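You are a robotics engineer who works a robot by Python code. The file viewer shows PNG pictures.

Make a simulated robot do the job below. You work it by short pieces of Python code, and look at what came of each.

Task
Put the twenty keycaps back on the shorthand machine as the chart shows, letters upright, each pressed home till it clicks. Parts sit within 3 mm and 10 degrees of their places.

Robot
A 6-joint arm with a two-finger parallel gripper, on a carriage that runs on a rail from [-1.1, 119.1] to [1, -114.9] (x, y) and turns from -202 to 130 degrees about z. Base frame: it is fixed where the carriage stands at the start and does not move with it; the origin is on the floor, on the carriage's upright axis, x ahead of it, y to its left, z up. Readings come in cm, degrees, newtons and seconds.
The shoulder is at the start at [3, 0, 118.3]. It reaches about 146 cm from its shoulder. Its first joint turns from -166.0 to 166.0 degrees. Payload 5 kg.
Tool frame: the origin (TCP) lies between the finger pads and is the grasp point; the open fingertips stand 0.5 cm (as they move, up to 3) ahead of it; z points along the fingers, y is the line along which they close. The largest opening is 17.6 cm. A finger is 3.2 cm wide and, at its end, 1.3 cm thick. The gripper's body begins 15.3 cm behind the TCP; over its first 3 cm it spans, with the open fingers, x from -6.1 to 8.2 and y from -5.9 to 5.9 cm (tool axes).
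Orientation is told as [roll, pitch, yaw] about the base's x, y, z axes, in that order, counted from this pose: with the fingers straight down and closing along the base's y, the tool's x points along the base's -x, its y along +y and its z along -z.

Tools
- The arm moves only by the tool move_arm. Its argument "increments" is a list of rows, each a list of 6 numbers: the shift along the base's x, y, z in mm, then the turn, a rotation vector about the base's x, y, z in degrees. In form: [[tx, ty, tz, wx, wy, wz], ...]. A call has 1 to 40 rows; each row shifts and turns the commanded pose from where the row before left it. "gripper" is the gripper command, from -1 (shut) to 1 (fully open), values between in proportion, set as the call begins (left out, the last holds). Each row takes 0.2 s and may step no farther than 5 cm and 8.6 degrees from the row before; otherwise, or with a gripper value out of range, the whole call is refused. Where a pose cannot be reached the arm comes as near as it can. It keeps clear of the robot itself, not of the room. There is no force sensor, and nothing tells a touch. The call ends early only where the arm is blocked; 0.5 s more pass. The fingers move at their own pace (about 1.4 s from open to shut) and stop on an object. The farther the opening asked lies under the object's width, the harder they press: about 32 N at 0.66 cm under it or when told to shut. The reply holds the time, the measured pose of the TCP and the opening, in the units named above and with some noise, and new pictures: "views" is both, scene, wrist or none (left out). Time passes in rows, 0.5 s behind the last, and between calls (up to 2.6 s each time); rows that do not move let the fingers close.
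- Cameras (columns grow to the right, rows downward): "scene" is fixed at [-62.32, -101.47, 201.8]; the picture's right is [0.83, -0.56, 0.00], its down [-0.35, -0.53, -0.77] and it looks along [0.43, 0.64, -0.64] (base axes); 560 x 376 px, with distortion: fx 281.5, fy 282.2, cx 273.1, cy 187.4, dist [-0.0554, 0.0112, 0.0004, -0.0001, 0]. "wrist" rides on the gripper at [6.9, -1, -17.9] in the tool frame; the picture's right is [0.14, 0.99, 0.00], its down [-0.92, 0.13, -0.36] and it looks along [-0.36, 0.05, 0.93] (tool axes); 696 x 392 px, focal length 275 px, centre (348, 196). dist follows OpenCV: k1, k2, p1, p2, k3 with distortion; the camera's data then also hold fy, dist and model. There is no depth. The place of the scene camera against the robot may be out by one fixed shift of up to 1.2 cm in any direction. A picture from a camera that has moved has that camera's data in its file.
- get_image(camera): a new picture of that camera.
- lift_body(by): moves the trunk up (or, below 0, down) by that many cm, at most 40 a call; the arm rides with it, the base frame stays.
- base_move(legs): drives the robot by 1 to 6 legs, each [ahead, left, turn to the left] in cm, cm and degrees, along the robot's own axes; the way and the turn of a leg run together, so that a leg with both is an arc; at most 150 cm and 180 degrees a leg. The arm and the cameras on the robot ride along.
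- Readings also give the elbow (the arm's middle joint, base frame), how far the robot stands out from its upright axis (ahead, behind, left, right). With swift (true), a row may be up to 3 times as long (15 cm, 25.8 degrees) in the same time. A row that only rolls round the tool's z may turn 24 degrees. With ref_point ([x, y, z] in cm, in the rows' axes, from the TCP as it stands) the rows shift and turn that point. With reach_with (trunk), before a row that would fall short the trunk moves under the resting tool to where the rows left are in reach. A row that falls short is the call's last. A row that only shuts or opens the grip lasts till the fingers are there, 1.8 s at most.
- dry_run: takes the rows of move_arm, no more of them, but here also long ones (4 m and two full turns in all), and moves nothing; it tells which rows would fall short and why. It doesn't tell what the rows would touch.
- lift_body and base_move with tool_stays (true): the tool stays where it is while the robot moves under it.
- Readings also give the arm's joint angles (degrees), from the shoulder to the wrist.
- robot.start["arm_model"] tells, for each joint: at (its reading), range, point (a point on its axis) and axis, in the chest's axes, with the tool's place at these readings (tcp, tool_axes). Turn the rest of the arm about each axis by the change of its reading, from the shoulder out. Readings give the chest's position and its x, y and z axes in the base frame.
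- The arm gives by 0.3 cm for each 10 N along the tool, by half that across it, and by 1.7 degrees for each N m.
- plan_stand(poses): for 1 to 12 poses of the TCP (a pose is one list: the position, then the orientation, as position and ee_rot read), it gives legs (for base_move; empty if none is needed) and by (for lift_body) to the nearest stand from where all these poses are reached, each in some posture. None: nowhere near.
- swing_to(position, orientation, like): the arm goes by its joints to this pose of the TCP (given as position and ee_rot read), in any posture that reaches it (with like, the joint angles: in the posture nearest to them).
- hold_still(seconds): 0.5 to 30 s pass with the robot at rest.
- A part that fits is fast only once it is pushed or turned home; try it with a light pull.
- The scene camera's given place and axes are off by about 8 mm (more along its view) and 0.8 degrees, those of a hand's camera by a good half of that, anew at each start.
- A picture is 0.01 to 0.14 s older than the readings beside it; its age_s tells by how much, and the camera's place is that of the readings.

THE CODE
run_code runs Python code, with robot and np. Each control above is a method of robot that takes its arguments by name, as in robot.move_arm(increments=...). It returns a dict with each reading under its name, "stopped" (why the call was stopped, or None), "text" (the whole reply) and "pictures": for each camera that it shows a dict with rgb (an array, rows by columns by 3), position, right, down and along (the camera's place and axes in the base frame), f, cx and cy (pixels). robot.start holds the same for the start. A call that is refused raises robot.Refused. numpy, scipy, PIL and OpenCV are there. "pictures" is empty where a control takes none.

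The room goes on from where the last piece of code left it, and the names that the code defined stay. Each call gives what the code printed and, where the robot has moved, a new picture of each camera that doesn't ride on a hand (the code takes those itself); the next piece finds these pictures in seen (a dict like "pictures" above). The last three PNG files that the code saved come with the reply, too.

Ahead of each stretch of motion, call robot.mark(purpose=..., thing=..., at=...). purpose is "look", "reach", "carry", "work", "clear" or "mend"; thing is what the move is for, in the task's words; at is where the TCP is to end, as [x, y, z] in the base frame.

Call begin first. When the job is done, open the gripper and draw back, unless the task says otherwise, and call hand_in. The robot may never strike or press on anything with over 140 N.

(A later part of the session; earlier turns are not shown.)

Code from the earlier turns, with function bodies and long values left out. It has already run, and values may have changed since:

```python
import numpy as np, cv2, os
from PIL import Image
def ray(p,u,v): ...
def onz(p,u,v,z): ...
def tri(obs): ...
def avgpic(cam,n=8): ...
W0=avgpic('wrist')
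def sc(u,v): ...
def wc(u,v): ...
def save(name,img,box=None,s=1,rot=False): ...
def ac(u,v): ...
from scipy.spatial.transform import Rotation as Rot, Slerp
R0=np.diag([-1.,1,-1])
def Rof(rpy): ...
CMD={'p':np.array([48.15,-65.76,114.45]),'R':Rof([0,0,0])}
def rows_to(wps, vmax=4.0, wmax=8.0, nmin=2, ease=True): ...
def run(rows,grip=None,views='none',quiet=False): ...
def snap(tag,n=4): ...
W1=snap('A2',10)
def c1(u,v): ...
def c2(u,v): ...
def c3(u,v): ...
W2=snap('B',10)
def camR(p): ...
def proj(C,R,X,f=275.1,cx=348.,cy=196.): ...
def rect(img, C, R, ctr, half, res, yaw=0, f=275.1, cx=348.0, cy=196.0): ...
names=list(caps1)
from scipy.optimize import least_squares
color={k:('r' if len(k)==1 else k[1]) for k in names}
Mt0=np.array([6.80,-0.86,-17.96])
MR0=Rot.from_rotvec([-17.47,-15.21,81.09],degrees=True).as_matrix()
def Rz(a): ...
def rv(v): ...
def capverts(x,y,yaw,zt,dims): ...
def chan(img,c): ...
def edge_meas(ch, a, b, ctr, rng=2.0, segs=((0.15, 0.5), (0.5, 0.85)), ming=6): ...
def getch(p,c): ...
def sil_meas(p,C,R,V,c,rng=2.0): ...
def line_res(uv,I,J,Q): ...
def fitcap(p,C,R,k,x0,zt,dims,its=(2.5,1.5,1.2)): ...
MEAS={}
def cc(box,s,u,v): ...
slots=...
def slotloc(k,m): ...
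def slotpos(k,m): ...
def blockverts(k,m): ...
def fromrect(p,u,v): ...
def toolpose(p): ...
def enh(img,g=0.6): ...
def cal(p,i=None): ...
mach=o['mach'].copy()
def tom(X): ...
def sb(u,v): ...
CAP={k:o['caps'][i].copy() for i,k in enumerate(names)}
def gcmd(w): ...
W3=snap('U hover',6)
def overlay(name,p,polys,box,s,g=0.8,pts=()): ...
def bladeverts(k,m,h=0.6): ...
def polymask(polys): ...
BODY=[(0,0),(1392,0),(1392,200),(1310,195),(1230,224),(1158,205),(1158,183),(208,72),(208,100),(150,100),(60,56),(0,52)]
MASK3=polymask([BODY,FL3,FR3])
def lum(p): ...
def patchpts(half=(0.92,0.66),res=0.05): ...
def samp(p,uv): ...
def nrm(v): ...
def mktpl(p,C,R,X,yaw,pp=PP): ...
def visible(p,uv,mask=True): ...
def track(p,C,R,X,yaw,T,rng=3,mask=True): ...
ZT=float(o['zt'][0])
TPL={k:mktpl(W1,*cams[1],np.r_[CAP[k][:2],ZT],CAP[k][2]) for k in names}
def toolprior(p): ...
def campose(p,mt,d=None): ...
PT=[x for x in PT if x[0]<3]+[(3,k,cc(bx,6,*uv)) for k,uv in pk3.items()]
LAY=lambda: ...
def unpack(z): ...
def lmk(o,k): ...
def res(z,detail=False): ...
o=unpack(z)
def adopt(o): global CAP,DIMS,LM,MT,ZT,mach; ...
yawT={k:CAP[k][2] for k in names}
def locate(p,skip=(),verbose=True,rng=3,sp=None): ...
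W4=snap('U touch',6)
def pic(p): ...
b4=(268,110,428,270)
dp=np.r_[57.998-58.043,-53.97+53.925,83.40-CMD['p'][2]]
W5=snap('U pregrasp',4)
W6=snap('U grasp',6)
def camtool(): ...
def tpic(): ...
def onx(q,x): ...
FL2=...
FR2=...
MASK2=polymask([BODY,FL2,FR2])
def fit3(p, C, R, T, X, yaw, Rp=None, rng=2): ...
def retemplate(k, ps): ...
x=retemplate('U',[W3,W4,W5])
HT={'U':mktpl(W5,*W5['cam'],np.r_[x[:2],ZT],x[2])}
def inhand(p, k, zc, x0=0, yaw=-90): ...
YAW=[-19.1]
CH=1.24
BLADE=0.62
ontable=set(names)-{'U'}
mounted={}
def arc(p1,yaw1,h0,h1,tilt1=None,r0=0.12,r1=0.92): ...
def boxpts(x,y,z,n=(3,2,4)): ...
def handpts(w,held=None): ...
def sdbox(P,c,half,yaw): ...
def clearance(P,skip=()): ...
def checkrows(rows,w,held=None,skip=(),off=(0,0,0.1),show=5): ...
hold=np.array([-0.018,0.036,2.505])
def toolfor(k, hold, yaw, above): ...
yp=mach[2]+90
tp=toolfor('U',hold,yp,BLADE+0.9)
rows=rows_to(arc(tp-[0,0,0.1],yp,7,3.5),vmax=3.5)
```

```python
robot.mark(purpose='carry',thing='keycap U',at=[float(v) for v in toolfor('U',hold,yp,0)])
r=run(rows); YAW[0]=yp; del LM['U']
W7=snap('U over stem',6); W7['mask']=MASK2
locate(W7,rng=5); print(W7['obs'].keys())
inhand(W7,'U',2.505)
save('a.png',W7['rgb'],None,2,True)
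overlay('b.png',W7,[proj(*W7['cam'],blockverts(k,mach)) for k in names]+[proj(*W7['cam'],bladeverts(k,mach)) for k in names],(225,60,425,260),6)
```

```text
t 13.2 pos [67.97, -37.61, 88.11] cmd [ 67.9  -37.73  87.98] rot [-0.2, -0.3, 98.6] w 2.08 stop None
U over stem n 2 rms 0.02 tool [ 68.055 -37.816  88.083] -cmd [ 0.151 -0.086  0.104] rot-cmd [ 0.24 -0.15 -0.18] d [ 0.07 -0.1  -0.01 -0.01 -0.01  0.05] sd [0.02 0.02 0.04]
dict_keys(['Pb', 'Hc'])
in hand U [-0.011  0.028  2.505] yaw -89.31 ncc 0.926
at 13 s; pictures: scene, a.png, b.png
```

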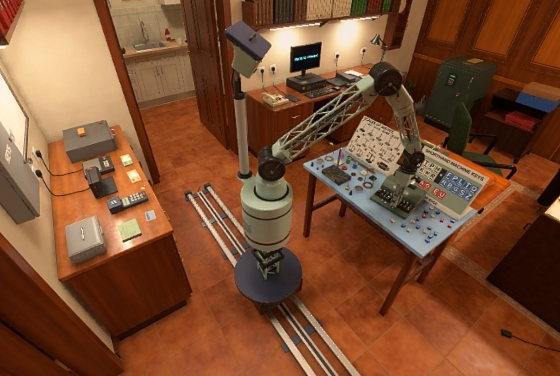

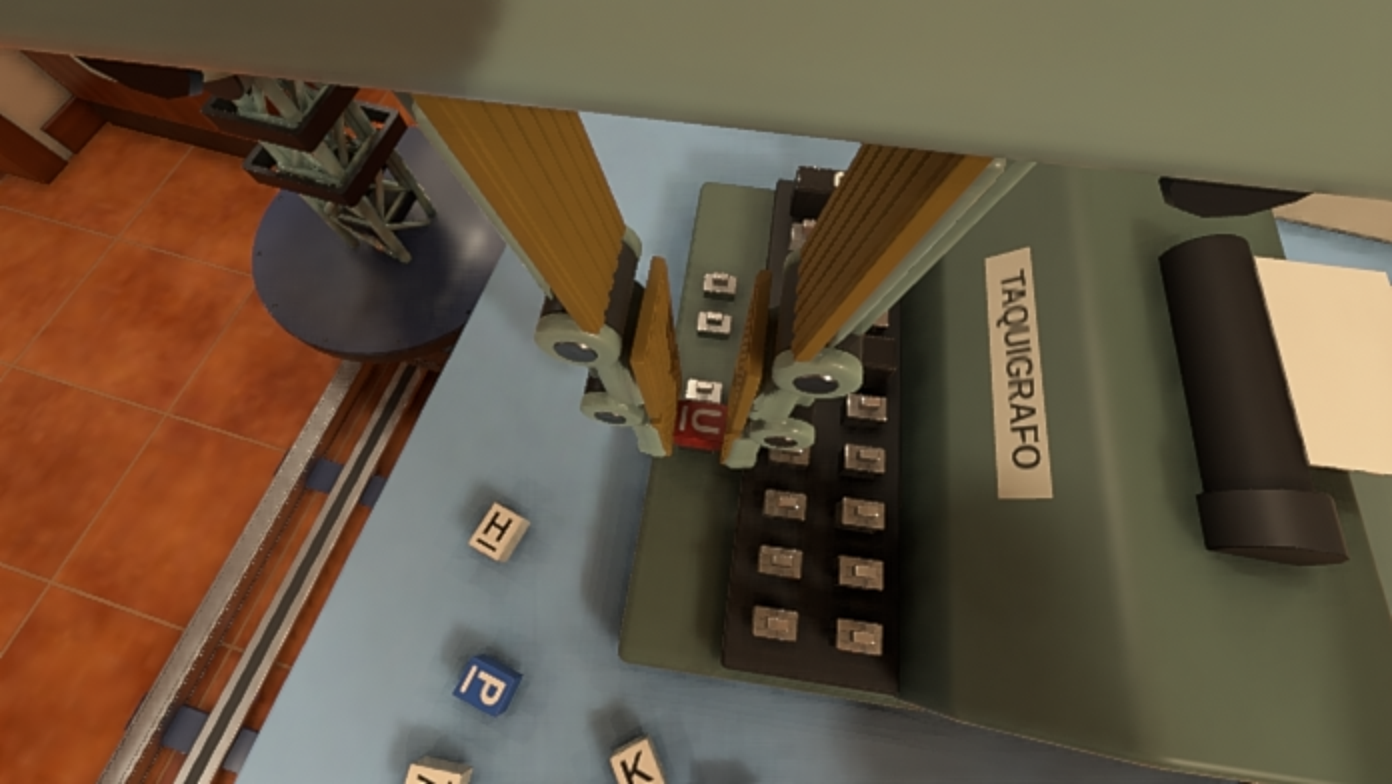

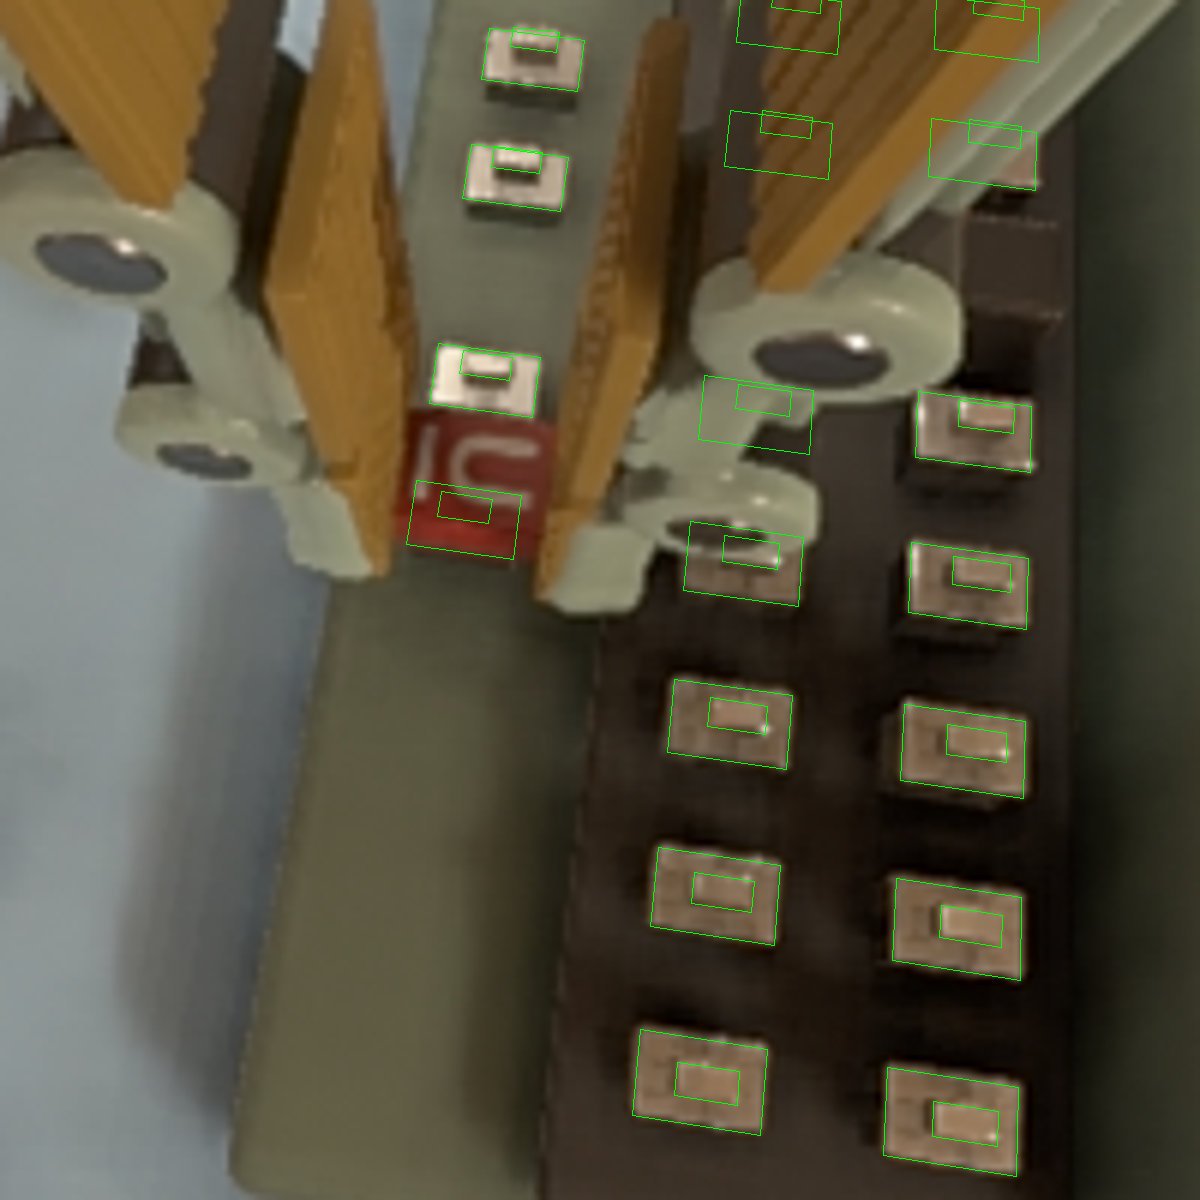

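```python
def blk_meas(p,C,R,m,skip=(),rng=1.5,maxang=33):
    out=[]
    for k in names:
        if k in skip: continue
        V=blockverts(k,m); c=V.mean(0); v=C-c
        if np.degrees(np.arctan2(np.hypot(*v[:2]),v[2]))>maxang: continue
        uv=proj(C,R,V); ctr=uv.mean(0)
        if not visible(p,np.vstack([ctr+(uv-ctr)*1.25,ctr,ctr+((uv+np.roll(uv,1,0))/2-ctr)*1.35])): continue
        e=[]
        for i in range(4):
            j=(i+1)%4
            for q,g in edge_meas(getch(p,'l'),uv[i],uv[j],ctr,rng,ming=8): e.append((k,i,j,q))
        if len(e)>=6: out+=e
    return out
HELD=polymask([[(672,398),(734,402),(728,452),(668,447)]])
W7['mask']=MASK2|HELD
# name plate
def lab_pp(hx,hy,slope):
    pp=patchpts((hx,hy),0.06); a=np.radians(slope)
    return np.c_[pp[:,0]*np.cos(a),pp[:,1],pp[:,0]*np.sin(a)]
cor=[]
for a,b in [((583,243),(1031,247)),((802,268),(1053,498)),((797,304),(998,498)),((582,278),(985,258))]:
    X,e=tri([(pic(W2),*c3(*a)),(pic(W7),*c3(*b))]); cor.append(X); print(tom(X),e)
cor=np.array(cor); up=(cor[0]+cor[1]-cor[2]-cor[3])/2; slope=np.degrees(np.arctan2(up[2],np.hypot(*up[:2]))); print(slope,np.linalg.norm(up))
for i,a in enumerate((0.2,0.5,0.8)):
    X=(cor[0]+cor[3])/2*(1-a)+(cor[1]+cor[2])/2*a
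    k='lab%d'%i; TPL[k]=mktpl(W7,*W7['cam'],X,mach[2],lab_pp(0.75,1.25,slope)); LM[k]={'X':X,'yaw':mach[2],'T':TPL[k]}
LM['U']={'X':lmk(o,'U'),'yaw':yawT['U'],'T':TPL['U']}
BP=[W0,W1,W2,W3,W4,W5,W7]
for p in BP:
    locate(p,skip=['U'] if p is W7 else [],sp=[.08,.08,.12,.1,.1,.1]); p['trk']=p['obs']
    p['blk']=blk_meas(p,*p['cam'],mach) if p in (W2,W7) else [] if False else (blk_meas(p,*p['cam'],mach) if p is W2 or p is W7 else [])
    print(list(p['trk']),sorted(set(b[0] for b in p['blk'])))
del LM['U']
```

```text
[ 6.591  3.863 88.519] [0.03, 0.03]
[ 6.509 -6.12  88.611] [0.01, 0.01]
[ 5.198 -6.145 87.699] [0.01, 0.01]
[ 5.288  3.815 87.593] [0.0, 0.0]
35.11099057366334 1.5980972988918094
start n 17 rms 0.05 tool [ 48.182 -65.743 114.509] -cmd [0.032 0.017 0.059] rot-cmd [ 0.06 -0.08  0.01] d [ 0.02  0.02  0.04  0.02 -0.01 -0.01] sd [0.03 0.04 0.05]
['Pc', 'Gb', 'Bb', 'Tc', 'O', 'A', 'Tb', 'Rb', 'Db', 'Kc', 'Fb', 'Zb', 'Pb', 'Lb', 'Hc', 'star', 'U'] []
A2 n 21 rms 0.03 tool [ 72.008 -56.979 100.056] -cmd [0.008 0.021 0.056] rot-cmd [ 0.08  0.26 -0.16] d [ 0.07 -0.03 -0.02 -0.05 -0.01 -0.05] sd [0.02 0.02 0.01]
Traceback (most recent call last):
  File "code24", line 33, in <module>
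    p['blk']=blk_meas(p,*p['cam'],mach) if p in (W2,W7) else [] if False else (blk_meas(p,*p['cam'],mach) if p is W2 or p is W7 else [])
                                           ^^^^^^^^^^^^
ValueError: The truth value of an array with more than one element is ambiguous. Use a.any() or a.all()
at 13 s; pictures: none, as the robot has not moved
```

```python
for p in BP:
    locate(p,skip=['U'] if p is W7 else [],sp=[.08,.08,.12,.1,.1,.1]); p['trk']=p['obs']
    p['blk']=blk_meas(p,*p['cam'],mach) if (p is W2 or p is W7) else []
    print(list(p['trk']),sorted(set(b[0] for b in p['blk'])))
del LM['U']
for i,p in ((4,W4),(5,W5)):
    for k in ['U','Hc']: MEAS[i,k]=fitcap(p,*p['cam'],k,CAP[k],ZT,DIMS,(1.5,1.2))[1]
for k in ['Hc','Pb']: MEAS[6,k]=fitcap(W7,*W7['cam'],k,CAP[k],ZT,DIMS,(1.5,1.2))[1]
FREE=['star','lab0','lab1','lab2']
LAY=lambda:[('mt',6),('d',6*len(BP)),('caps',60),('dims',5),('zt',1),('mach',15),('off',40),('free',3*len(FREE))]
def unpack(z):
    o={};i=0
    for n,l in LAY(): o[n]=z[i:i+l];i+=l
    o['d']=o['d'].reshape(-1,6);o['caps']=o['caps'].reshape(-1,3);o['off']=o['off'].reshape(-1,2);o['free']=o['free'].reshape(-1,3);return o
def lmk(o,k):
    if k in FREE: return o['free'][FREE.index(k)]
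    i=names.index(k); return np.r_[o['caps'][i,:2]+o['off'][i],o['zt'][0]]
def blk_res(cam,m,blk):
    ks=sorted(set(b[0] for b in blk)); uv=proj(*cam,np.vstack([blockverts(k,m) for k in ks]))
    I=np.array([4*ks.index(b[0])+b[1] for b in blk]);J=np.array([4*ks.index(b[0])+b[2] for b in blk])
    return line_res(uv,I,J,np.array([b[3] for b in blk]))
def res(z,detail=False):
    o=unpack(z);out={}
    cams=[campose(p,o['mt'],o['d'][i]) for i,p in enumerate(BP)]
    rr=[]
    for (i,k),m in MEAS.items():
        if len(m)==0: continue
        I,J,Q=[np.array(z) for z in zip(*m)]
        rr.append(line_res(proj(*cams[i],capverts(*o['caps'][names.index(k)],o['zt'][0],o['dims'])),I,J,Q)/0.35)
    out['caps']=np.concatenate(rr)
    out['stem']=np.concatenate([(proj(*cams[i],slotpos(k,o['mach']))-q)/(0.35 if i==2 else 0.5) for i,k,q in PT])
    out['blk']=np.concatenate([blk_res(cams[i],o['mach'],p['blk'])/0.3 for i,p in enumerate(BP) if p['blk']])
    out['trk']=np.concatenate([(proj(*cams[i],np.array([lmk(o,k) for k in p['trk']]))-np.array(list(p['trk'].values()))).ravel()/0.08 for i,p in enumerate(BP)])
    out['prior']=np.r_[(o['mt']-[0,0,-0.571,0,0,0])/[.4,.4,.001,.5,.5,.5],(o['d']/[.05,.05,.05,.07,.07,.07]).ravel(),o['off'].ravel()/.05]
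    return out if detail else np.concatenate(list(out.values()))
z=np.r_[o['mt'],np.array([p['d'] for p in BP]).ravel(),o['caps'].ravel(),o['dims'],o['zt'],o['mach'],o['off'].ravel(),np.array([LM[k]['X'] for k in FREE]).ravel()]
s=least_squares(res,z,loss='soft_l1',f_scale=1.5,x_scale='jac');z=s.x;o=unpack(z)
sd=unpack(np.sqrt(np.diag(np.linalg.inv(s.jac.T@s.jac))))
for k in o:
    if k not in('caps','off'): print(k,o[k], sd[k] if k not in('caps','d') else '')
for k,v in res(z,True).items(): print(k,np.sqrt(np.mean(v**2)))
```

```text
start n 17 rms 0.05 tool [ 48.182 -65.743 114.509] -cmd [0.032 0.017 0.059] rot-cmd [ 0.06 -0.08  0.01] d [ 0.02  0.02  0.04  0.02 -0.01 -0.01] sd [0.03 0.04 0.05]
['Pc', 'Gb', 'Bb', 'Tc', 'O', 'A', 'Tb', 'Rb', 'Db', 'Kc', 'Fb', 'Zb', 'Pb', 'Lb', 'Hc', 'star', 'U'] []
A2 n 21 rms 0.03 tool [ 72.008 -56.979 100.056] -cmd [0.008 0.021 0.056] rot-cmd [ 0.08  0.26 -0.16] d [ 0.07 -0.03 -0.02 -0.05 -0.01 -0.05] sd [0.02 0.02 0.01]
['Pc', 'Gb', 'Bb', 'Sb', 'Tc', 'O', 'E', 'A', 'Tb', 'Rb', 'Db', 'Kc', 'Fb', 'Rc', 'Zb', 'Pb', 'Wc', 'Lb', 'Hc', 'star', 'U'] []
B n 12 rms 0.05 tool [ 71.954 -35.578  91.033] -cmd [-0.046 -0.078  0.033] rot-cmd [-0.31  0.21 -0.1 ] d [-0.04 -0.03 -0.01 -0.    0.05  0.01] sd [0.01 0.01 0.02]
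['Pc', 'Tb', 'Rb', 'Db', 'Kc', 'Fb', 'Rc', 'Zb', 'star', 'lab0', 'lab1', 'lab2'] ['A', 'Bb', 'Db', 'E', 'Fb', 'Gb', 'Hc', 'Kc', 'Lb', 'O', 'Pb', 'Pc', 'Rb', 'Rc', 'Sb', 'Tb', 'Tc', 'U', 'Wc', 'Zb']
U hover n 6 rms 0.03 tool [ 57.927 -53.885  86.675] -cmd [-0.05   0.038  0.175] rot-cmd [ 0.23 -0.27 -0.19] d [-0.03  0.04  0.02  0.03 -0.05  0.04] sd [0.01 0.01 0.02]
['Rb', 'Fb', 'Rc', 'Hc', 'star', 'U'] []
U touch n 6 rms 0.03 tool [ 58.043 -53.925  82.922] -cmd [-0.031  0.07   0.979] rot-cmd [-0.06 -0.01  0.14] d [ 0.06 -0.06  0.01 -0.05  0.04 -0.06] sd [0.01 0.01 0.02]
['Fb', 'Rc', 'Wc', 'Hc', 'star', 'U'] []
U pregrasp n 5 rms 0.03 tool [ 58.001 -54.013  83.494] -cmd [-0.028  0.026  0.094] rot-cmd [-0.07  0.02  0.08] d [ 0.06 -0.01  0.01  0.02 -0.02 -0.09] sd [0.01 0.01 0.02]
['Fb', 'Rc', 'Hc', 'star', 'U'] []
U over stem n 5 rms 0.01 tool [ 68.056 -37.816  88.083] -cmd [ 0.152 -0.086  0.105] rot-cmd [ 0.24 -0.15 -0.18] d [ 0.07 -0.1  -0.   -0.01 -0.01  0.05] sd [0.01 0.01 0.01]
['Pb', 'Hc', 'lab0', 'lab1', 'lab2'] ['A', 'Db', 'Gb', 'Lb', 'O', 'Pb', 'Sb', 'Tb', 'Zb']
mt [ 0.086  0.147 -0.571  0.009  0.103 -0.421] [0.045 0.043 0.001 0.046 0.047 0.122]
d [[-0.018  0.031  0.019  0.021  0.004  0.021]
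 [ 0.039 -0.032 -0.038 -0.025 -0.006 -0.02 ]
 [-0.036  0.001 -0.01  -0.064  0.065  0.023]
 [-0.061  0.044  0.009  0.038 -0.079  0.073]
 [ 0.035 -0.046  0.011 -0.045  0.032 -0.032]
 [ 0.032 -0.001  0.009  0.024 -0.023 -0.062]
 [ 0.002  0.002 -0.003  0.012  0.017  0.007]] 
dims [2.089 1.562 2.022 1.542 1.257] [0.009 0.01  0.014 0.015 0.016]
zt [81.] [0.047]
mach [ 72.596 -32.847   8.754   2.248   3.009  84.644  84.159  -3.986  82.809   4.074   1.828  -1.78   -4.024   1.622   1.036] [0.044 0.048 0.124 0.004 0.01  0.049 0.049 0.011 0.055 0.019 0.016 0.015 0.016 0.006 0.006]
free [[ 72.94  -32.783  85.466]
 [ 78.243 -30.093  87.989]
 [ 78.681 -33.054  87.997]
 [ 79.121 -36.022  88.008]] [[0.046 0.049 0.047]
 [0.056 0.059 0.054]
 [0.053 0.058 0.052]
 [0.051 0.057 0.051]]
caps 0.784302937139854
stem 0.44131202726076385
blk 0.5711320972943692
trk 0.4610094657704848
prior 0.43887891102943966
at 13 s; pictures: none, as the robot has not moved
```

```python
yawT.update({k:LM[k]['yaw'] for k in FREE})
adopt(o); del LM['U']
def locate(p,skip=(),verbose=True,rng=3,sp=None,blk=True,bskip=()):
    d=np.zeros(6)
    sig=np.array([.07,.07,.07,.09,.09,.09]) if sp is None else np.array(sp)
    C,R=campose(p,MT,d); obs={}
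    for k,L in LM.items():
        if k in skip: continue
        t=track(p,C,R,L['X'],L['yaw'],L['T'],rng)
        if t and t[1]>0.8: obs[k]=t[0]
    p['obs']=obs; B=[]
    X=np.array([LM[k]['X'] for k in obs]).reshape(-1,3);U=np.array(list(obs.values())).reshape(-1,2)
    def f(d):
        cam=campose(p,MT,d)
        return np.r_[(proj(*cam,X)-U).ravel()/0.1,blk_res(cam,mach,B)/0.4 if B else [],d/sig]
    s=least_squares(f,d,loss='soft_l1',f_scale=2); d=s.x
    if blk:
        B=blk_meas(p,*campose(p,MT,d),mach,skip=set(mounted)|set(bskip))
        if B: s=least_squares(f,d,loss='soft_l1',f_scale=2); d=s.x
    p['d']=d; p['B']=B
    t,R=p['tp']; t=t+d[:3]; R=rv(d[3:])@R; p['t']=t; p['R']=R; p['cam']=campose(p,MT,d)
    sdv=np.sqrt(np.diag(np.linalg.inv(s.jac.T@s.jac))); p['sd']=sdv
    if verbose: print(p['tag'],'| n',len(obs),len(B),'rms %.2f'%(np.sqrt(np.mean(s.fun[:-6]**2)) if obs else 0),'tool',t,'-cmd',t-p['cmd'],'rot-cmd',Rot.from_matrix(R@p['cmdR'].T).as_rotvec(degrees=True).round(2),'d',d.round(2),'sd',sdv[:3].round(3))
    return t,R
locate(W6,skip=['Wc']); zc=W6['t'][2]-ZT; print(zc)
locate(W4,sp=[.08,.08,.12,.1,.1,.1]); print('tip at 3.06',W4['t'][2]-(ZT-DIMS[4]), 'cap top to tip at contact', W4['t'][2]-ZT)
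locate(W7); hold,hy=inhand(W7,'U',zc); inhand(W6,'U',zc)
CH=1.25
def capoff(p,k,hold):
    # underside centre of the held cap against its block top, in the machine's axes
    X=p['t']+p['R']@(hold+[0,0,CH]); return Rz(-mach[2])@(X-slotpos(k,mach))
e=capoff(W7,'U',hold); print(e)
dp=Rz(mach[2])@(np.array([0,0,BLADE+0.12])-e)
r=run(rows_to([(CMD['p']+dp,CMD['R'])],vmax=0.6))
W8=snap('U near',4); W8['mask']=MASK2|HELD; locate(W8); h,_=inhand(W8,'U',zc); print(capoff(W8,'U',h))
```

```text
U grasp | n 4 0 rms 0.23 tool [ 57.952 -54.001  83.491] -cmd [-0.077  0.038  0.091] rot-cmd [-0.05  0.04  0.1 ] d [ 0.02  0.    0.    0.04 -0.01 -0.06] sd [0.01  0.011 0.018]
2.491295890049713
U touch | n 5 0 rms 0.16 tool [ 58.011 -53.914  82.92 ] -cmd [-0.063  0.08   0.977] rot-cmd [-0.06 -0.01  0.17] d [ 0.03 -0.05  0.01 -0.05  0.03 -0.03] sd [0.008 0.008 0.018]
tip at 3.06 3.1769404852150274 cap top to tip at contact 1.9197662193634102
U over stem | n 5 72 rms 0.38 tool [ 67.992 -37.713  88.081] -cmd [0.088 0.018 0.103] rot-cmd [ 0.27 -0.12 -0.22] d [ 0.    0.   -0.01  0.01  0.01  0.01] sd [0.006 0.007 0.007]
in hand U [0.072 0.045 2.491] yaw -89.42 ncc 0.926
in hand U [0.066 0.052 2.491] yaw -90.11 ncc 0.968
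[ 0.161 -0.14   1.531]
t 14.0 pos [67.72, -37.59, 87.21] cmd [ 67.72 -37.62  87.19] rot [0.0, 0.0, 98.6] w 2.08 stop None
U near | n 5 64 rms 0.32 tool [ 67.795 -37.61   87.263] -cmd [0.071 0.006 0.075] rot-cmd [ 0.06 -0.03 -0.22] d [ 0.04  0.01 -0.   -0.   -0.03 -0.09] sd [0.006 0.006 0.007]
in hand U [0.073 0.045 2.491] yaw -89.46 ncc 0.922
[-0.027 -0.022  0.713]
at 14 s; pictures: scene
```

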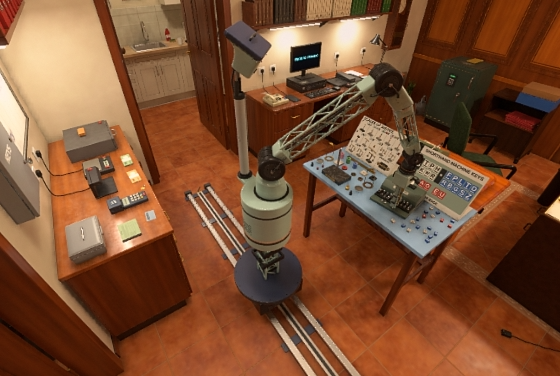

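```python
e=capoff(W8,'U',h)
dxy=Rz(mach[2])@np.r_[-e[:2],0]*10
robot.mark(purpose='work',thing='keycap U',at=[float(v) for v in toolfor('U',hold,yp,0)])
rows=[[float(dxy[0]),float(dxy[1]),-1.0,0,0,0]]+[[0,0,-3.0,0,0,0]]*3
r=run(rows)
W9=snap('U pressed',4); W9['mask']=MASK2|HELD; W9['contact']=True; locate(W9); h,_=inhand(W9,'U',zc); print(capoff(W9,'U',h)); print(r['chest position'])
save('b.png',np.hstack([enh(p['rgb'],.8)[150:215,310:385] for p in (W9,W8)]),None,9,True)
```

```text
t 15.1 pos [67.75, -37.52, 86.61] cmd [ 67.75 -37.59  86.19] rot [0.2, 0.1, 98.5] w 2.12 stop None
U pressed | n 5 64 rms 0.42 tool [ 67.851 -37.596  86.68 ] -cmd [ 0.105 -0.006  0.492] rot-cmd [-0.2   0.18 -0.29] d [ 0.04 -0.05  0.08 -0.04 -0.01 -0.06] sd [0.005 0.006 0.007]
in hand U [0.074 0.046 2.491] yaw -89.28 ncc 0.924
[ 0.014 -0.032  0.13 ]
[-0.02, -0.07, 118.27]
at 15 s; pictures: scene, b.png
```

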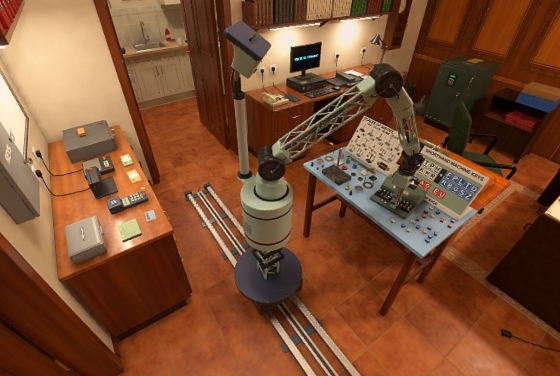

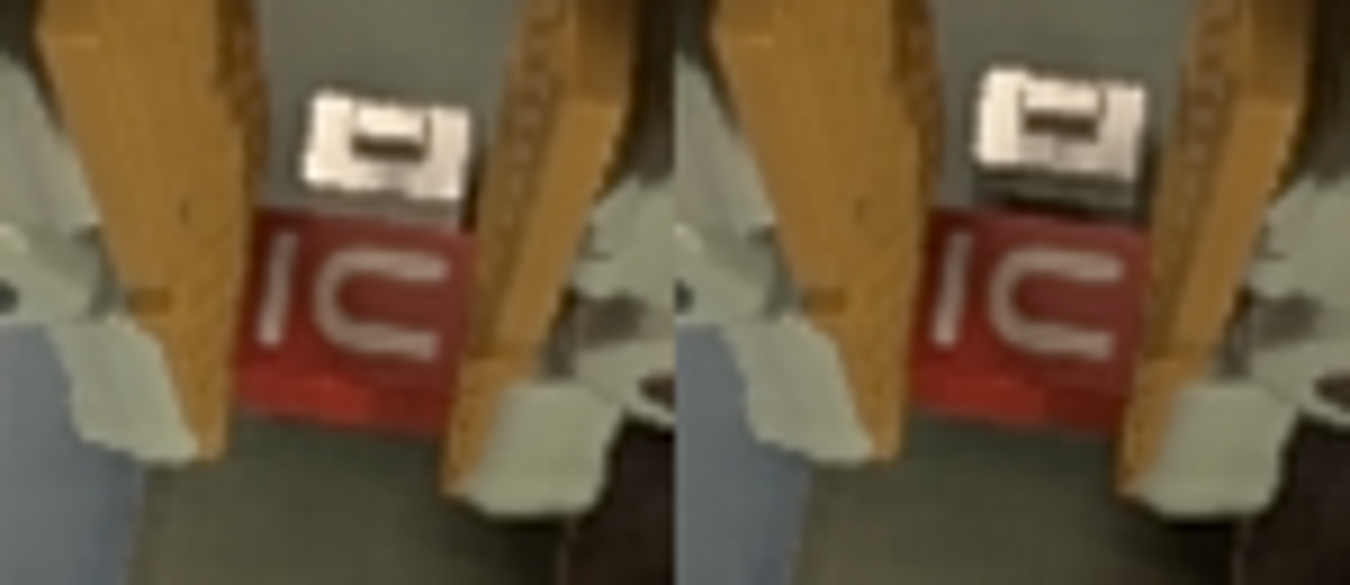

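```python
r=run([[0,0,-2.0,0,0,0]]*2)
W10=snap('U pressed2',4); W10['mask']=MASK2|HELD; W10['contact']=True; locate(W10,sp=[.1,.1,.15,.12,.12,.12]); h,_=inhand(W10,'U',zc); print(capoff(W10,'U',h)); print(r['chest position'])
```

```text
t 15.8 pos [67.74, -37.53, 86.61] cmd [ 67.75 -37.59  85.79] rot [0.1, 0.1, 98.6] w 2.12 stop None
U pressed2 | n 5 64 rms 0.43 tool [ 67.842 -37.603  86.678] -cmd [ 0.096 -0.012  0.89 ] rot-cmd [-0.15  0.03 -0.28] d [ 0.04  0.    0.05 -0.04  0.01 -0.08] sd [0.006 0.006 0.007]
in hand U [0.071 0.046 2.491] yaw -89.40 ncc 0.922
[ 0.014 -0.033  0.128]
[-0.12, 0.0, 118.23]
at 16 s; pictures: scene
```

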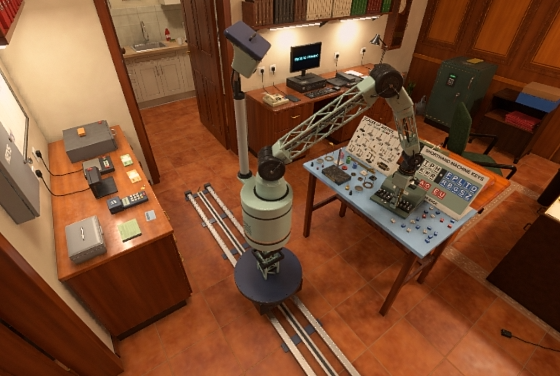

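```python
dz=(86.68-0.085+0.13-CMD['p'][2])*10
r=run([[0,0,dz*0.6,0,0,0],[0,0,dz*0.4,0,0,0]])
W11=snap('U pull',4); W11['mask']=MASK2|HELD; W11['contact']=True; locate(W11,sp=[.1,.1,.15,.12,.12,.12]); h,_=inhand(W11,'U',zc); print(capoff(W11,'U',h)); print(r['chest position'])
```

```text
t 16.4 pos [67.74, -37.54, 86.61] cmd [ 67.75 -37.59  86.72] rot [-0.1, 0.0, 98.7] w 2.12 stop None
U pull | n 5 64 rms 0.41 tool [ 67.835 -37.609  86.68 ] -cmd [ 0.088 -0.018 -0.045] rot-cmd [-0.13 -0.05 -0.23] d [-0.03 -0.08  0.01 -0.16  0.03 -0.03] sd [0.006 0.006 0.007]
in hand U [0.067 0.045 2.491] yaw -89.39 ncc 0.917
[ 0.013 -0.033  0.13 ]
[-0.1, -0.1, 118.3]
at 16 s; pictures: scene
```

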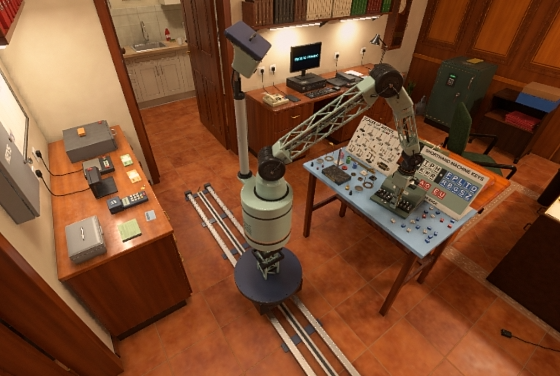

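```python
WOPEN=2.55
def tipz(w): return 3.177-(3.06-w)*0.09
def handpts(w,held=None):
    P=[];tz=tipz(w)
    for s in (1,-1):
        P+=[boxpts((-1.6,1.6),(s*w/2,s*(w/2+1.3)),(-0.3,tz),(17,6,8)),boxpts((-1.8,1.8),(s*w/2,s*(w/2+2.8)),(-8,-0.3),(3,3,5)),boxpts((-2,2),(s*3,s*6.5),(-15.3,-8),(2,2,3))]
    P.append(boxpts((-6.1,10),(-6,6),(-22,-15.3),(3,3,2)))
    if held is not None: P.append(boxpts((-1.05,1.05),(-.78,.78),(-CH,0),(5,5,2))@held[1].T+held[0])
    return np.vstack(P)
GR={k:dict(off=-0.35,D=0.6,tilt=0) for k in names}
for k in names:
    if slots[k][0]==1: GR[k]['D']=0.38
for k in ['E','Rc','Hc','A']: GR[k]['off']=0.35
GR['O']['off']=0; GR['U']['off']=0
GR['Wc'].update(tilt=20,D=0.66,a=0.85); GR['Pc'].update(tilt=12,D=0.40,a=0.85)
def grip_in_cap(k,side):
    # tool pose in the cap's frame (origin: top centre); side +1: tool yaw = cap yaw + 90
    g=GR[k]; R=Rof([0,0,90*side])
    if not g['tilt']: return np.array([0,g['off'],tipz(2.1)-g['D']]),R
    sg=g.get('sg',1)   # the low corner lies on the cap's sg side
    R=rv([-sg*g['tilt'],0,0])@R
    cs=[R@np.array([x,0,tipz(2.1)]) for x in (1.6,-1.6)]; c=min(cs,key=lambda v:v[2])
    assert c[1]*sg>cs[0][1]*sg+cs[1][1]*sg-c[1]*sg
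    return np.array([0,sg*g['a'],-g['D']])-c,R
def pickpose(k,side):
    t,R=grip_in_cap(k,side); Q=Rz(CAP[k][2]); return Q@t+np.r_[CAP[k][:2],ZT],Q@R
for k in names:
    if k=='U': continue
    for sg in ((1,-1) if GR[k]['tilt'] else (1,)):
        GR[k]['sg']=sg
        t,R=pickpose(k,1); d=clearance(handpts(WOPEN)@R.T+t,skip=[k])
        print(k,sg,CAP[k].round(1),[(a,round(float(b),2)) for a,b in sorted(d.items(),key=lambda x:x[1])[:4] if b<1.2 and a!='table'])
```

```text
Pc 1 [ 89.5 -50.7  -5.1] [('chart', 0.88)]
Pc -1 [ 89.5 -50.7  -5.1] [('chart', 1.17)]
Gb 1 [ 89.4 -55.2 -17.7] [('chart', 0.86)]
Bb 1 [ 90.5 -64.4 -74.6] [('chart', 0.75)]
Sb 1 [ 84.  -50.7 -26.1] [('cA', 0.59), ('cTc', 0.84)]
Tc 1 [ 84.  -55.1  72.9] [('cSb', 0.68)]
O 1 [  85.6  -60.4 -162.8] []
E 1 [ 85.2 -65.8 -90.1] []
A 1 [ 79.5 -52.3  32.5] [('cSb', 0.85), ('cTb', 0.91)]
Tb 1 [ 74.1 -51.5  16.6] [('cKc', 0.57), ('cA', 1.12)]
Rb 1 [ 73.6 -59.7  97.9] [('cDb', 0.76)]
Db 1 [  72.8  -64.3 -153.9] [('cZb', 0.39), ('cRb', 0.71)]
Kc 1 [ 69.5 -51.  131.2] [('cTb', 0.41), ('base', 0.49), ('cFb', 0.98)]
Fb 1 [ 68.6 -55.4 181.7] [('cKc', 1.06)]
Rc 1 [ 68.8 -60.   29. ] [('cZb', 0.63), ('cFb', 0.95)]
Zb 1 [ 68.1 -63.9 169.5] [('cLb', 0.36), ('cDb', 0.78), ('cRc', 1.19)]
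Pb 1 [ 62.3 -50.   -6.6] [('cWc', 1.1)]
Wc 1 [  61.9  -53.9 -173.9] [('cPb', 0.81)]
Wc -1 [  61.9  -53.9 -173.9] []
Lb 1 [  64.   -64.6 -108.8] []
Hc 1 [ 60.2 -44.1  78.7] []
at 16 s; pictures: none, as the robot has not moved
```

```python
import itertools
def options(k):
    out=[]
    for side in (1,-1):
        yp=mach[2]+90*side; j1=np.degrees(np.arctan2(-CAP[k][1],CAP[k][0]-3))
        for n in (-1,0,1):
            y=CAP[k][2]+90*side+360*n
            if abs(y+j1)<165: out.append((side,y,yp))
    return out
def best(seq,y0):
    st={y0:(0,[])}
    for k in seq:
        ns={}
        for y,(c,path) in st.items():
            for side,yk,yp in options(k):
                dist=np.linalg.norm(slotpos(k,mach)[:2]-CAP[k][:2])+8
                cst=c+max(abs(yk-y)/8,dist/3.5)+max(abs(yp-yk)/8,dist/3.5)+0.02*(abs(yk-y)+abs(yp-yk))
                if yp not in ns or cst<ns[yp][0]: ns[yp]=(cst,path+[(k,side,round(yk,1))])
        st=ns
    return min(st.values(),key=lambda x:x[0])
res_=[]
LR=['Rb','Bb','Gb','Sb','Zb'];UR=['Fb','Pb','Lb','Tb','Db']
for v in (['E','O','A'],):
  for ll in (['Kc','Rc','Wc'],['Rc','Kc','Wc']):
    for ul in (['Tc','Hc','Pc'],['Hc','Tc','Pc']):
      for seq in (v+ll+LR+ul+UR,v+LR+ll+ul+UR,v+ll+LR+UR+ul,v+LR+ll+UR+ul,v+ll+ul+LR+UR,v+LR+UR+ll+ul):
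        res_.append(best(seq,float(YAW[0])))
res_.sort(key=lambda x:x[0])
for c,p in res_[:4]: print(round(c,1),[(a,b,float(c_)) for a,b,c_ in p])
print(res_[-1][0])
```

```text
489.8 [('E', 1, -0.1), ('O', -1, 107.2), ('A', -1, -57.5), ('Rb', -1, 7.9), ('Bb', -1, -164.6), ('Gb', -1, -107.7), ('Sb', -1, -116.1), ('Zb', 1, -100.5), ('Kc', -1, 41.2), ('Rc', -1, -61.0), ('Wc', 1, -83.9), ('Fb', -1, 91.7), ('Pb', -1, -96.6), ('Lb', 1, -18.8), ('Tb', 1, 106.6), ('Db', -1, 116.1), ('Tc', -1, -17.1), ('Hc', -1, -11.3), ('Pc', -1, -95.1)]
489.8 [('E', 1, -0.1), ('O', -1, 107.2), ('A', -1, -57.5), ('Rb', -1, 7.9), ('Bb', -1, -164.6), ('Gb', -1, -107.7), ('Sb', -1, -116.1), ('Zb', 1, -100.5), ('Kc', -1, 41.2), ('Rc', -1, -61.0), ('Wc', 1, -83.9), ('Fb', -1, 91.7), ('Pb', -1, -96.6), ('Lb', 1, -18.8), ('Tb', 1, 106.6), ('Db', -1, 116.1), ('Hc', -1, -11.3), ('Tc', -1, -17.1), ('Pc', -1, -95.1)]
489.8 [('E', 1, -0.1), ('O', -1, 107.2), ('A', -1, -57.5), ('Rb', -1, 7.9), ('Bb', -1, -164.6), ('Gb', -1, -107.7), ('Sb', -1, -116.1), ('Zb', 1, -100.5), ('Rc', 1, 119.0), ('Kc', -1, 41.2), ('Wc', 1, -83.9), ('Fb', -1, 91.7), ('Pb', -1, -96.6), ('Lb', 1, -18.8), ('Tb', 1, 106.6), ('Db', -1, 116.1), ('Tc', -1, -17.1), ('Hc', -1, -11.3), ('Pc', -1, -95.1)]
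489.8 [('E', 1, -0.1), ('O', -1, 107.2), ('A', -1, -57.5), ('Rb', -1, 7.9), ('Bb', -1, -164.6), ('Gb', -1, -107.7), ('Sb', -1, -116.1), ('Zb', 1, -100.5), ('Rc', 1, 119.0), ('Kc', -1, 41.2), ('Wc', 1, -83.9), ('Fb', -1, 91.7), ('Pb', -1, -96.6), ('Lb', 1, -18.8), ('Tb', 1, 106.6), ('Db', -1, 116.1), ('Hc', -1, -11.3), ('Tc', -1, -17.1), ('Pc', -1, -95.1)]
503.2917065790704
at 16 s; pictures: none, as the robot has not moved
```

```python
PLAN={a:(b,float(c_)) for a,b,c_ in res_[0][1]}; SEQ=[a for a,b,c_ in res_[0][1]]
GR['Wc']['sg']=-1; GR['Pc']['sg']=-1
SEAT=1.38; PADC=np.array([-0.02,0.048,0]); ZOFF=np.array([0,0,0.09])
def rows_to(wps,vmax=3.5,wmax=8.0,head=(0.3,0.7),tail=(0.7,0.35,0.12)):
    P=[CMD['p']]+[np.array(w[0],float) for w in wps]; Rs=[CMD['R']]+[w[1] for w in wps]
    L=[max(np.linalg.norm(P[i+1]-P[i])/vmax,np.degrees(Rot.from_matrix(Rs[i+1]@Rs[i].T).magnitude())/wmax,1e-6) for i in range(len(wps))]
    S=np.r_[0,np.cumsum(L)]
    nm=max(0,int(np.ceil(S[-1]-sum(head)-sum(tail)))); w=np.r_[head,np.ones(nm),tail]; n=len(w)
    s=np.r_[0,np.cumsum(w)]/w.sum()*S[-1]; s[-1]=S[-1]
    sl=Slerp(S,Rot.from_matrix(np.array(Rs)))
    pp=np.array([np.interp(s,S,np.array(P)[:,k]) for k in range(3)]).T; rr=sl(np.clip(s,0,S[-1]))
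    return [[float(x) for x in np.r_[(pp[i+1]-pp[i])*10,(rr[i+1]*rr[i].inv()).as_rotvec(degrees=True)]] for i in range(n)]
def pathmargin(rows,H,skip):
    p=CMD['p']+ZOFF; R=CMD['R']; S=[]
    for i,q in enumerate(rows):
        for a in (0.5,1): S.append((p+a*np.array(q[:3])/10,rv(a*np.array(q[3:]))@R,i))
        p,R=S[-1][:2]
    low=H[:,2]>-0.5
    A=(H@CMD['R'].T+CMD['p'])[low,:2]; B=(H@R.T+p)[low,:2]; worst=(9,)
    for pp,RR,i in S:
        P=H@RR.T+pp; dl=min(np.abs(P[low,:2]-A).max(),np.abs(P[low,:2]-B).max())
        d=clearance(P,skip); k=min(d,key=d.get); m=d[k]-min(1.0,-0.05+2.5*dl)
        if m<worst[0]: worst=(round(float(m),2),k,round(float(d[k]),2),i)
    return worst
def plan_arc(t1,R1,yaw1,w,held=None,skip=()):
    H=handpts(w,held); H=H[::3]
    tilt=Rot.from_matrix(R1@Rof([0,0,yaw1]).T).as_rotvec(degrees=True)
    cands=sorted(itertools.product((4,6,8,11,14),(3,5,8,11,14),((0.12,0.9),(0.2,0.82))),key=lambda c:c[0]+c[1]+(1 if c[2][0]>0.15 else 0))
    bestm=None
    for h0,h1,(a,b) in cands:
        rows=rows_to(arc(t1,yaw1,h0,h1,tilt,a,b)); m=pathmargin(rows,H,skip)
        if bestm is None or m[0]>bestm[0][0]: bestm=(m,rows,h0,h1)
        if m[0]>=0: break
    m,rows,h0,h1=bestm; print('arc',len(rows),'rows',h0,h1,m); assert m[0]>=-0.02 and len(rows)<=40
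    tx=robot.dry_run(increments=rows)['text']; assert 'every row is in reach' in tx, tx
    return rows
def fl(v): return [round(float(x),2) for x in v]
def label(k): return 'keycap '+{'r':'red ','b':'blue ','c':'cream '}[color[k]]+k[0]
def shot(tag,mask,contact=False,n=4,**kw):
    p=snap(tag,n); p['mask']=mask; p['contact']=contact
    locate(p,sp=[.1,.1,.12,.12,.12,.12] if contact else None,**kw); return p
MASKW=MASK2|MASK3
ST={}
def release(k):
    robot.mark(purpose='clear',thing=label(k),at=fl(CMD['p']))
    run([[0,0,0,0,0,0]],grip=gcmd(WOPEN))
def reach(k):
    side,yk=PLAN[k]; t,R=pickpose(k,side); t=t-R@PADC
    yk=CAP[k][2]+90*side+360*round((yk-CAP[k][2]-90*side)/360)
    rows=plan_arc(t+[0,0,GR[k]['D']+1.0]-ZOFF,R,yk,WOPEN)
    robot.mark(purpose='reach',thing=label(k),at=fl(t)); run(rows); YAW[0]=yk
    p=shot(k+' hover',MASKW); ST['hover']=p
    x,m,e=fitcap(p,*p['cam'],k,CAP[k],ZT,DIMS,(2,1.3,1.0))
    X,y,ncc=fit3(p,*p['cam'],LM[k]['T'],LM[k]['X'],LM[k]['yaw'])
    print(' outline',None if x is None else x-CAP[k],len(m),round(e,2),'letter',X-LM[k]['X'],round(y-LM[k]['yaw'],2),round(ncc,2))
    ST['x']=x
    return p
def show(p,name='a.png',k=None):
    polys=[]
    if k: V=proj(*p['cam'],capverts(*CAP[k],ZT,DIMS)); polys=[V[:4]]
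    a=overlay(None,p,polys,(290,125,406,235),5); b=np.clip(enh(p['rgb'],.8),0,255).astype(np.uint8)[::-1,::-1]
    b=np.array(Image.fromarray(b).resize((976,550),Image.BICUBIC)); Image.fromarray(np.hstack([a,b])).save(name)
# the seated U becomes a landmark
mounted['U']=True
X=W11['t']+W11['R']@h; LM['mU']={'X':X,'yaw':mach[2],'T':HT['U']}
release('U'); p=reach('E'); show(p,k='E')
```

```text
t 17.3 pos [67.73, -37.61, 86.76] cmd [ 67.75 -37.59  86.72] rot [0.1, 0.2, 99.0] w 2.61 stop None
arc 16 rows 4 3 (0.03, 'sBb', 1.03, 1)
t 20.9 pos [85.48, -65.76, 85.14] cmd [ 85.52 -65.89  85.  ] rot [-0.1, 0.2, -0.1] w 2.61 stop None
E hover | n 7 0 rms 0.54 tool [ 85.438 -65.876  85.108] -cmd [-0.082  0.014  0.107] rot-cmd [0.01 0.23 0.05] d [-0.02 -0.03 -0.    0.07  0.01  0.01] sd [0.012 0.009 0.021]
 outline [-0.051  0.02   3.566] 10 0.14 letter [-0.001  0.004  0.   ] 2.09 0.92
at 21 s; pictures: scene, a.png
```

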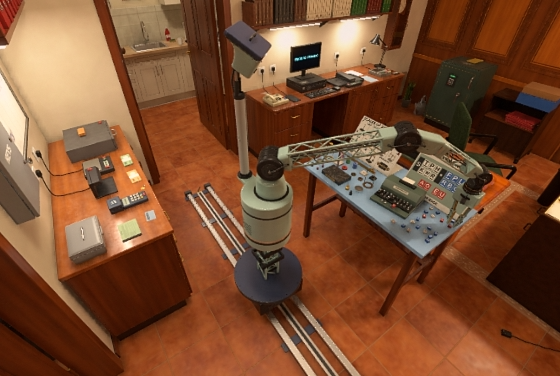

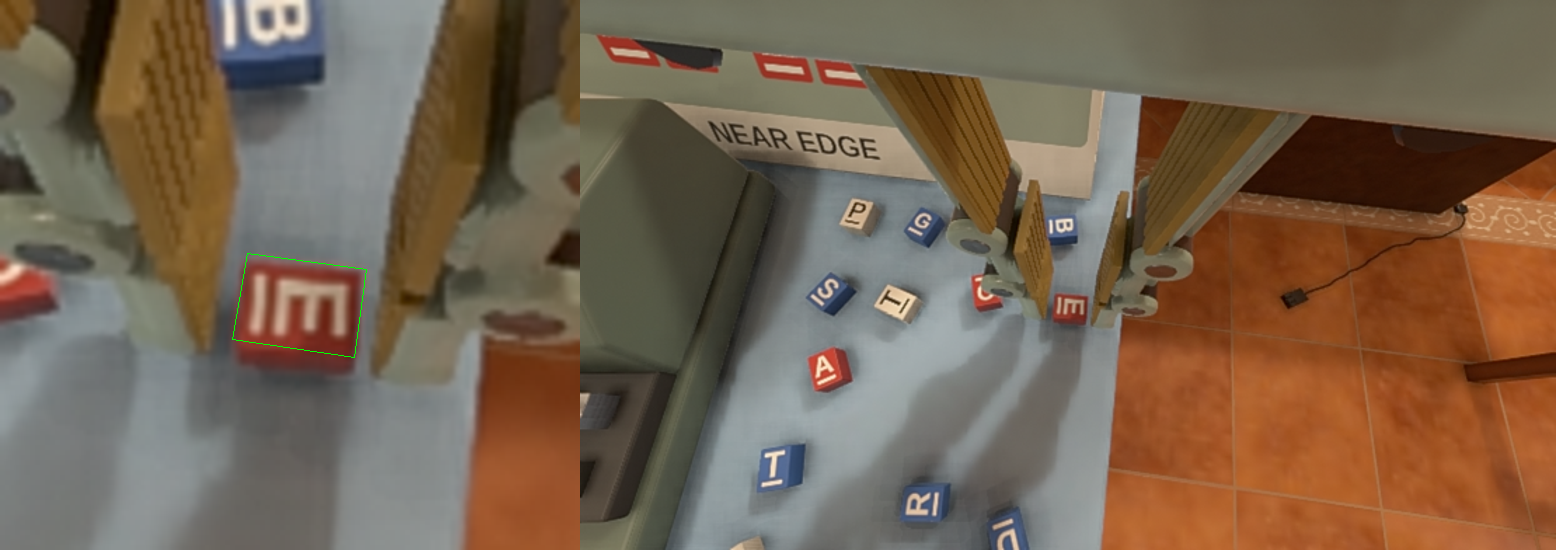

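```python
HOLD={}
def heldmask(th,Rh):
    V=capverts(0,0,0,0,[2.3,1.75,2.3,1.75,CH])@Rh.T+th; uv=proj(*camtool(),V); m=np.zeros((392,696),np.uint8)
    cv2.fillConvexPoly(m,cv2.convexHull(uv.round().astype(np.int32)),1); return m>0
def holdfit(p,k,th,Rh):
    C,R=camtool(); X,y,ncc=fit3(p,Rh.T@(C-th),Rh.T@R,HT[k],np.zeros(3),0,rng=3)
    print('  in hand shift',X[:2],'yaw %.1f ncc %.2f'%(y,ncc)); return th+Rh@X,ncc
def grasp(k):
    side,_=PLAN[k]; p=ST['hover']; CAP[k]=ST['x'].copy()
    t,R=pickpose(k,side); t=t-R@PADC
    dp=t-p['t']; YAW[0]=CAP[k][2]+90*side+360*round((YAW[0]-CAP[k][2]-90*side)/360)
    p1=CMD['p']+dp
    rows=rows_to([(p1-[0,0,dp[2]*0.55],R),(p1,R)],vmax=1.2,head=(0.8,),tail=(0.6,0.25))
    robot.mark(purpose='reach',thing=label(k),at=fl(t)); run(rows,quiet=True)
    q=shot(k+' at cap',MASKW)
    x,m,e=fitcap(q,*q['cam'],k,CAP[k],ZT,DIMS,(1.2,1.0)); print(' outline',x-CAP[k],len(m),round(e,2),' tool-target',q['t']-t)
    if e<0.4 and np.abs(x-CAP[k])[:2].max()<0.08: CAP[k]=(CAP[k]+x)/2
    HT[k]=mktpl(q,*q['cam'],np.r_[CAP[k][:2],ZT],CAP[k][2])
    ST['pre']=q; ez=q['t'][2]-t[2]
    return ez
def close(k):
    side,_=PLAN[k]; q=ST['pre']
    r=run([[0,0,0,0,0,0]],grip=-1)
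    Rh=grip_in_cap(k,side)[1].T; th=q['R'].T@(np.r_[CAP[k][:2],ZT]-q['t'])
    del LM[k]; ontable.discard(k)
    g=shot(k+' held',MASK2|heldmask(th,Rh),verbose=False)
    th,ncc=holdfit(g,k,th,Rh); HOLD[k]=(th,Rh); print('  hold',th,'dz on closing %.3f'%(g['t'][2]-q['t'][2])); ST['held']=g
    assert 2.0<r['width']<2.2 and ncc>0.8
def placepose(k,above):
    th,Rh=HOLD[k]; R=Rz(mach[2])@Rh.T
    return slotpos(k,mach)+[0,0,SEAT+above]-R@th,R
def capoff(p,k):
    th,Rh=HOLD[k]; X=p['t']+p['R']@(th+Rh@[0,0,-CH])
    return Rz(-mach[2])@(X-slotpos(k,mach))-[0,0,SEAT-CH]
def look_held(k,tag,contact=False):
    th,Rh=HOLD[k]; p=shot(k+' '+tag,MASK2|heldmask(th,Rh),contact,bskip=[k])
    th2,ncc=holdfit(p,k,th,Rh)
    if ncc>0.8: HOLD[k]=(th2,Rh)
    e=capoff(p,k); print('  cap off its seat',e); ST[tag]=p; ST['e']=e; return p,e
def carry(k):
    side,_=PLAN[k]; t,R=placepose(k,1.35); yp=mach[2]+90*side
    rows=plan_arc(t-ZOFF,R,yp,2.1,HOLD[k])
    robot.mark(purpose='carry',thing=label(k),at=fl(placepose(k,0)[0])); run(rows); YAW[0]=yp
    return look_held(k,'over')
def seatclear(k,w=2.1):
    t,R=placepose(k,0); d=clearance(handpts(w)@R.T+t,skip=[k])
    print('  room at the seat',[(a,round(float(b),2)) for a,b in sorted(d.items(),key=lambda x:x[1])[:4]])
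ez=grasp('E'); close('E'); p,e=carry('E'); seatclear('E'); show(p)
```

```text
E at cap | n 7 0 rms 0.47 tool [ 85.442 -65.857  83.463] -cmd [-0.111  0.005  0.08 ] rot-cmd [0.02 0.22 0.  ] d [-0.03 -0.02  0.02  0.05 -0.02  0.02] sd [0.011 0.007 0.019]
 outline [-0.007 -0.007 -0.666] 10 0.1  tool-target [-0.029 -0.008 -0.027]
t 22.6 pos [85.5, -65.86, 83.47] cmd [ 85.55 -65.86  83.38] rot [0.0, 0.3, 3.5] w 2.13 stop None
  in hand shift [-0.    -0.085] yaw -0.5 ncc 0.96
  hold [0.381 0.05  2.464] dz on closing 0.026
arc 16 rows 4 5 (0.4, 'star', 1.4, 13)
t 26.3 pos [67.43, -35.07, 88.04] cmd [ 67.44 -35.06  87.91] rot [0.0, 0.0, 98.7] w 2.13 stop None
E over | n 5 80 rms 0.64 tool [ 67.521 -35.107  88.016] -cmd [ 0.085 -0.05   0.102] rot-cmd [-0.03  0.02 -0.03] d [ 0.02 -0.    0.    0.01 -0.01  0.02] sd [0.006 0.008 0.009]
  in hand shift [ 0.008 -0.01 ] yaw 0.1 ncc 0.88
  cap off its seat [ 0.083 -0.074  1.363]
  room at the seat [('mU', 0.23), ('star', 0.59), ('plate', 0.66), ('sRb', 0.79)]
at 26 s; pictures: scene, a.png
```

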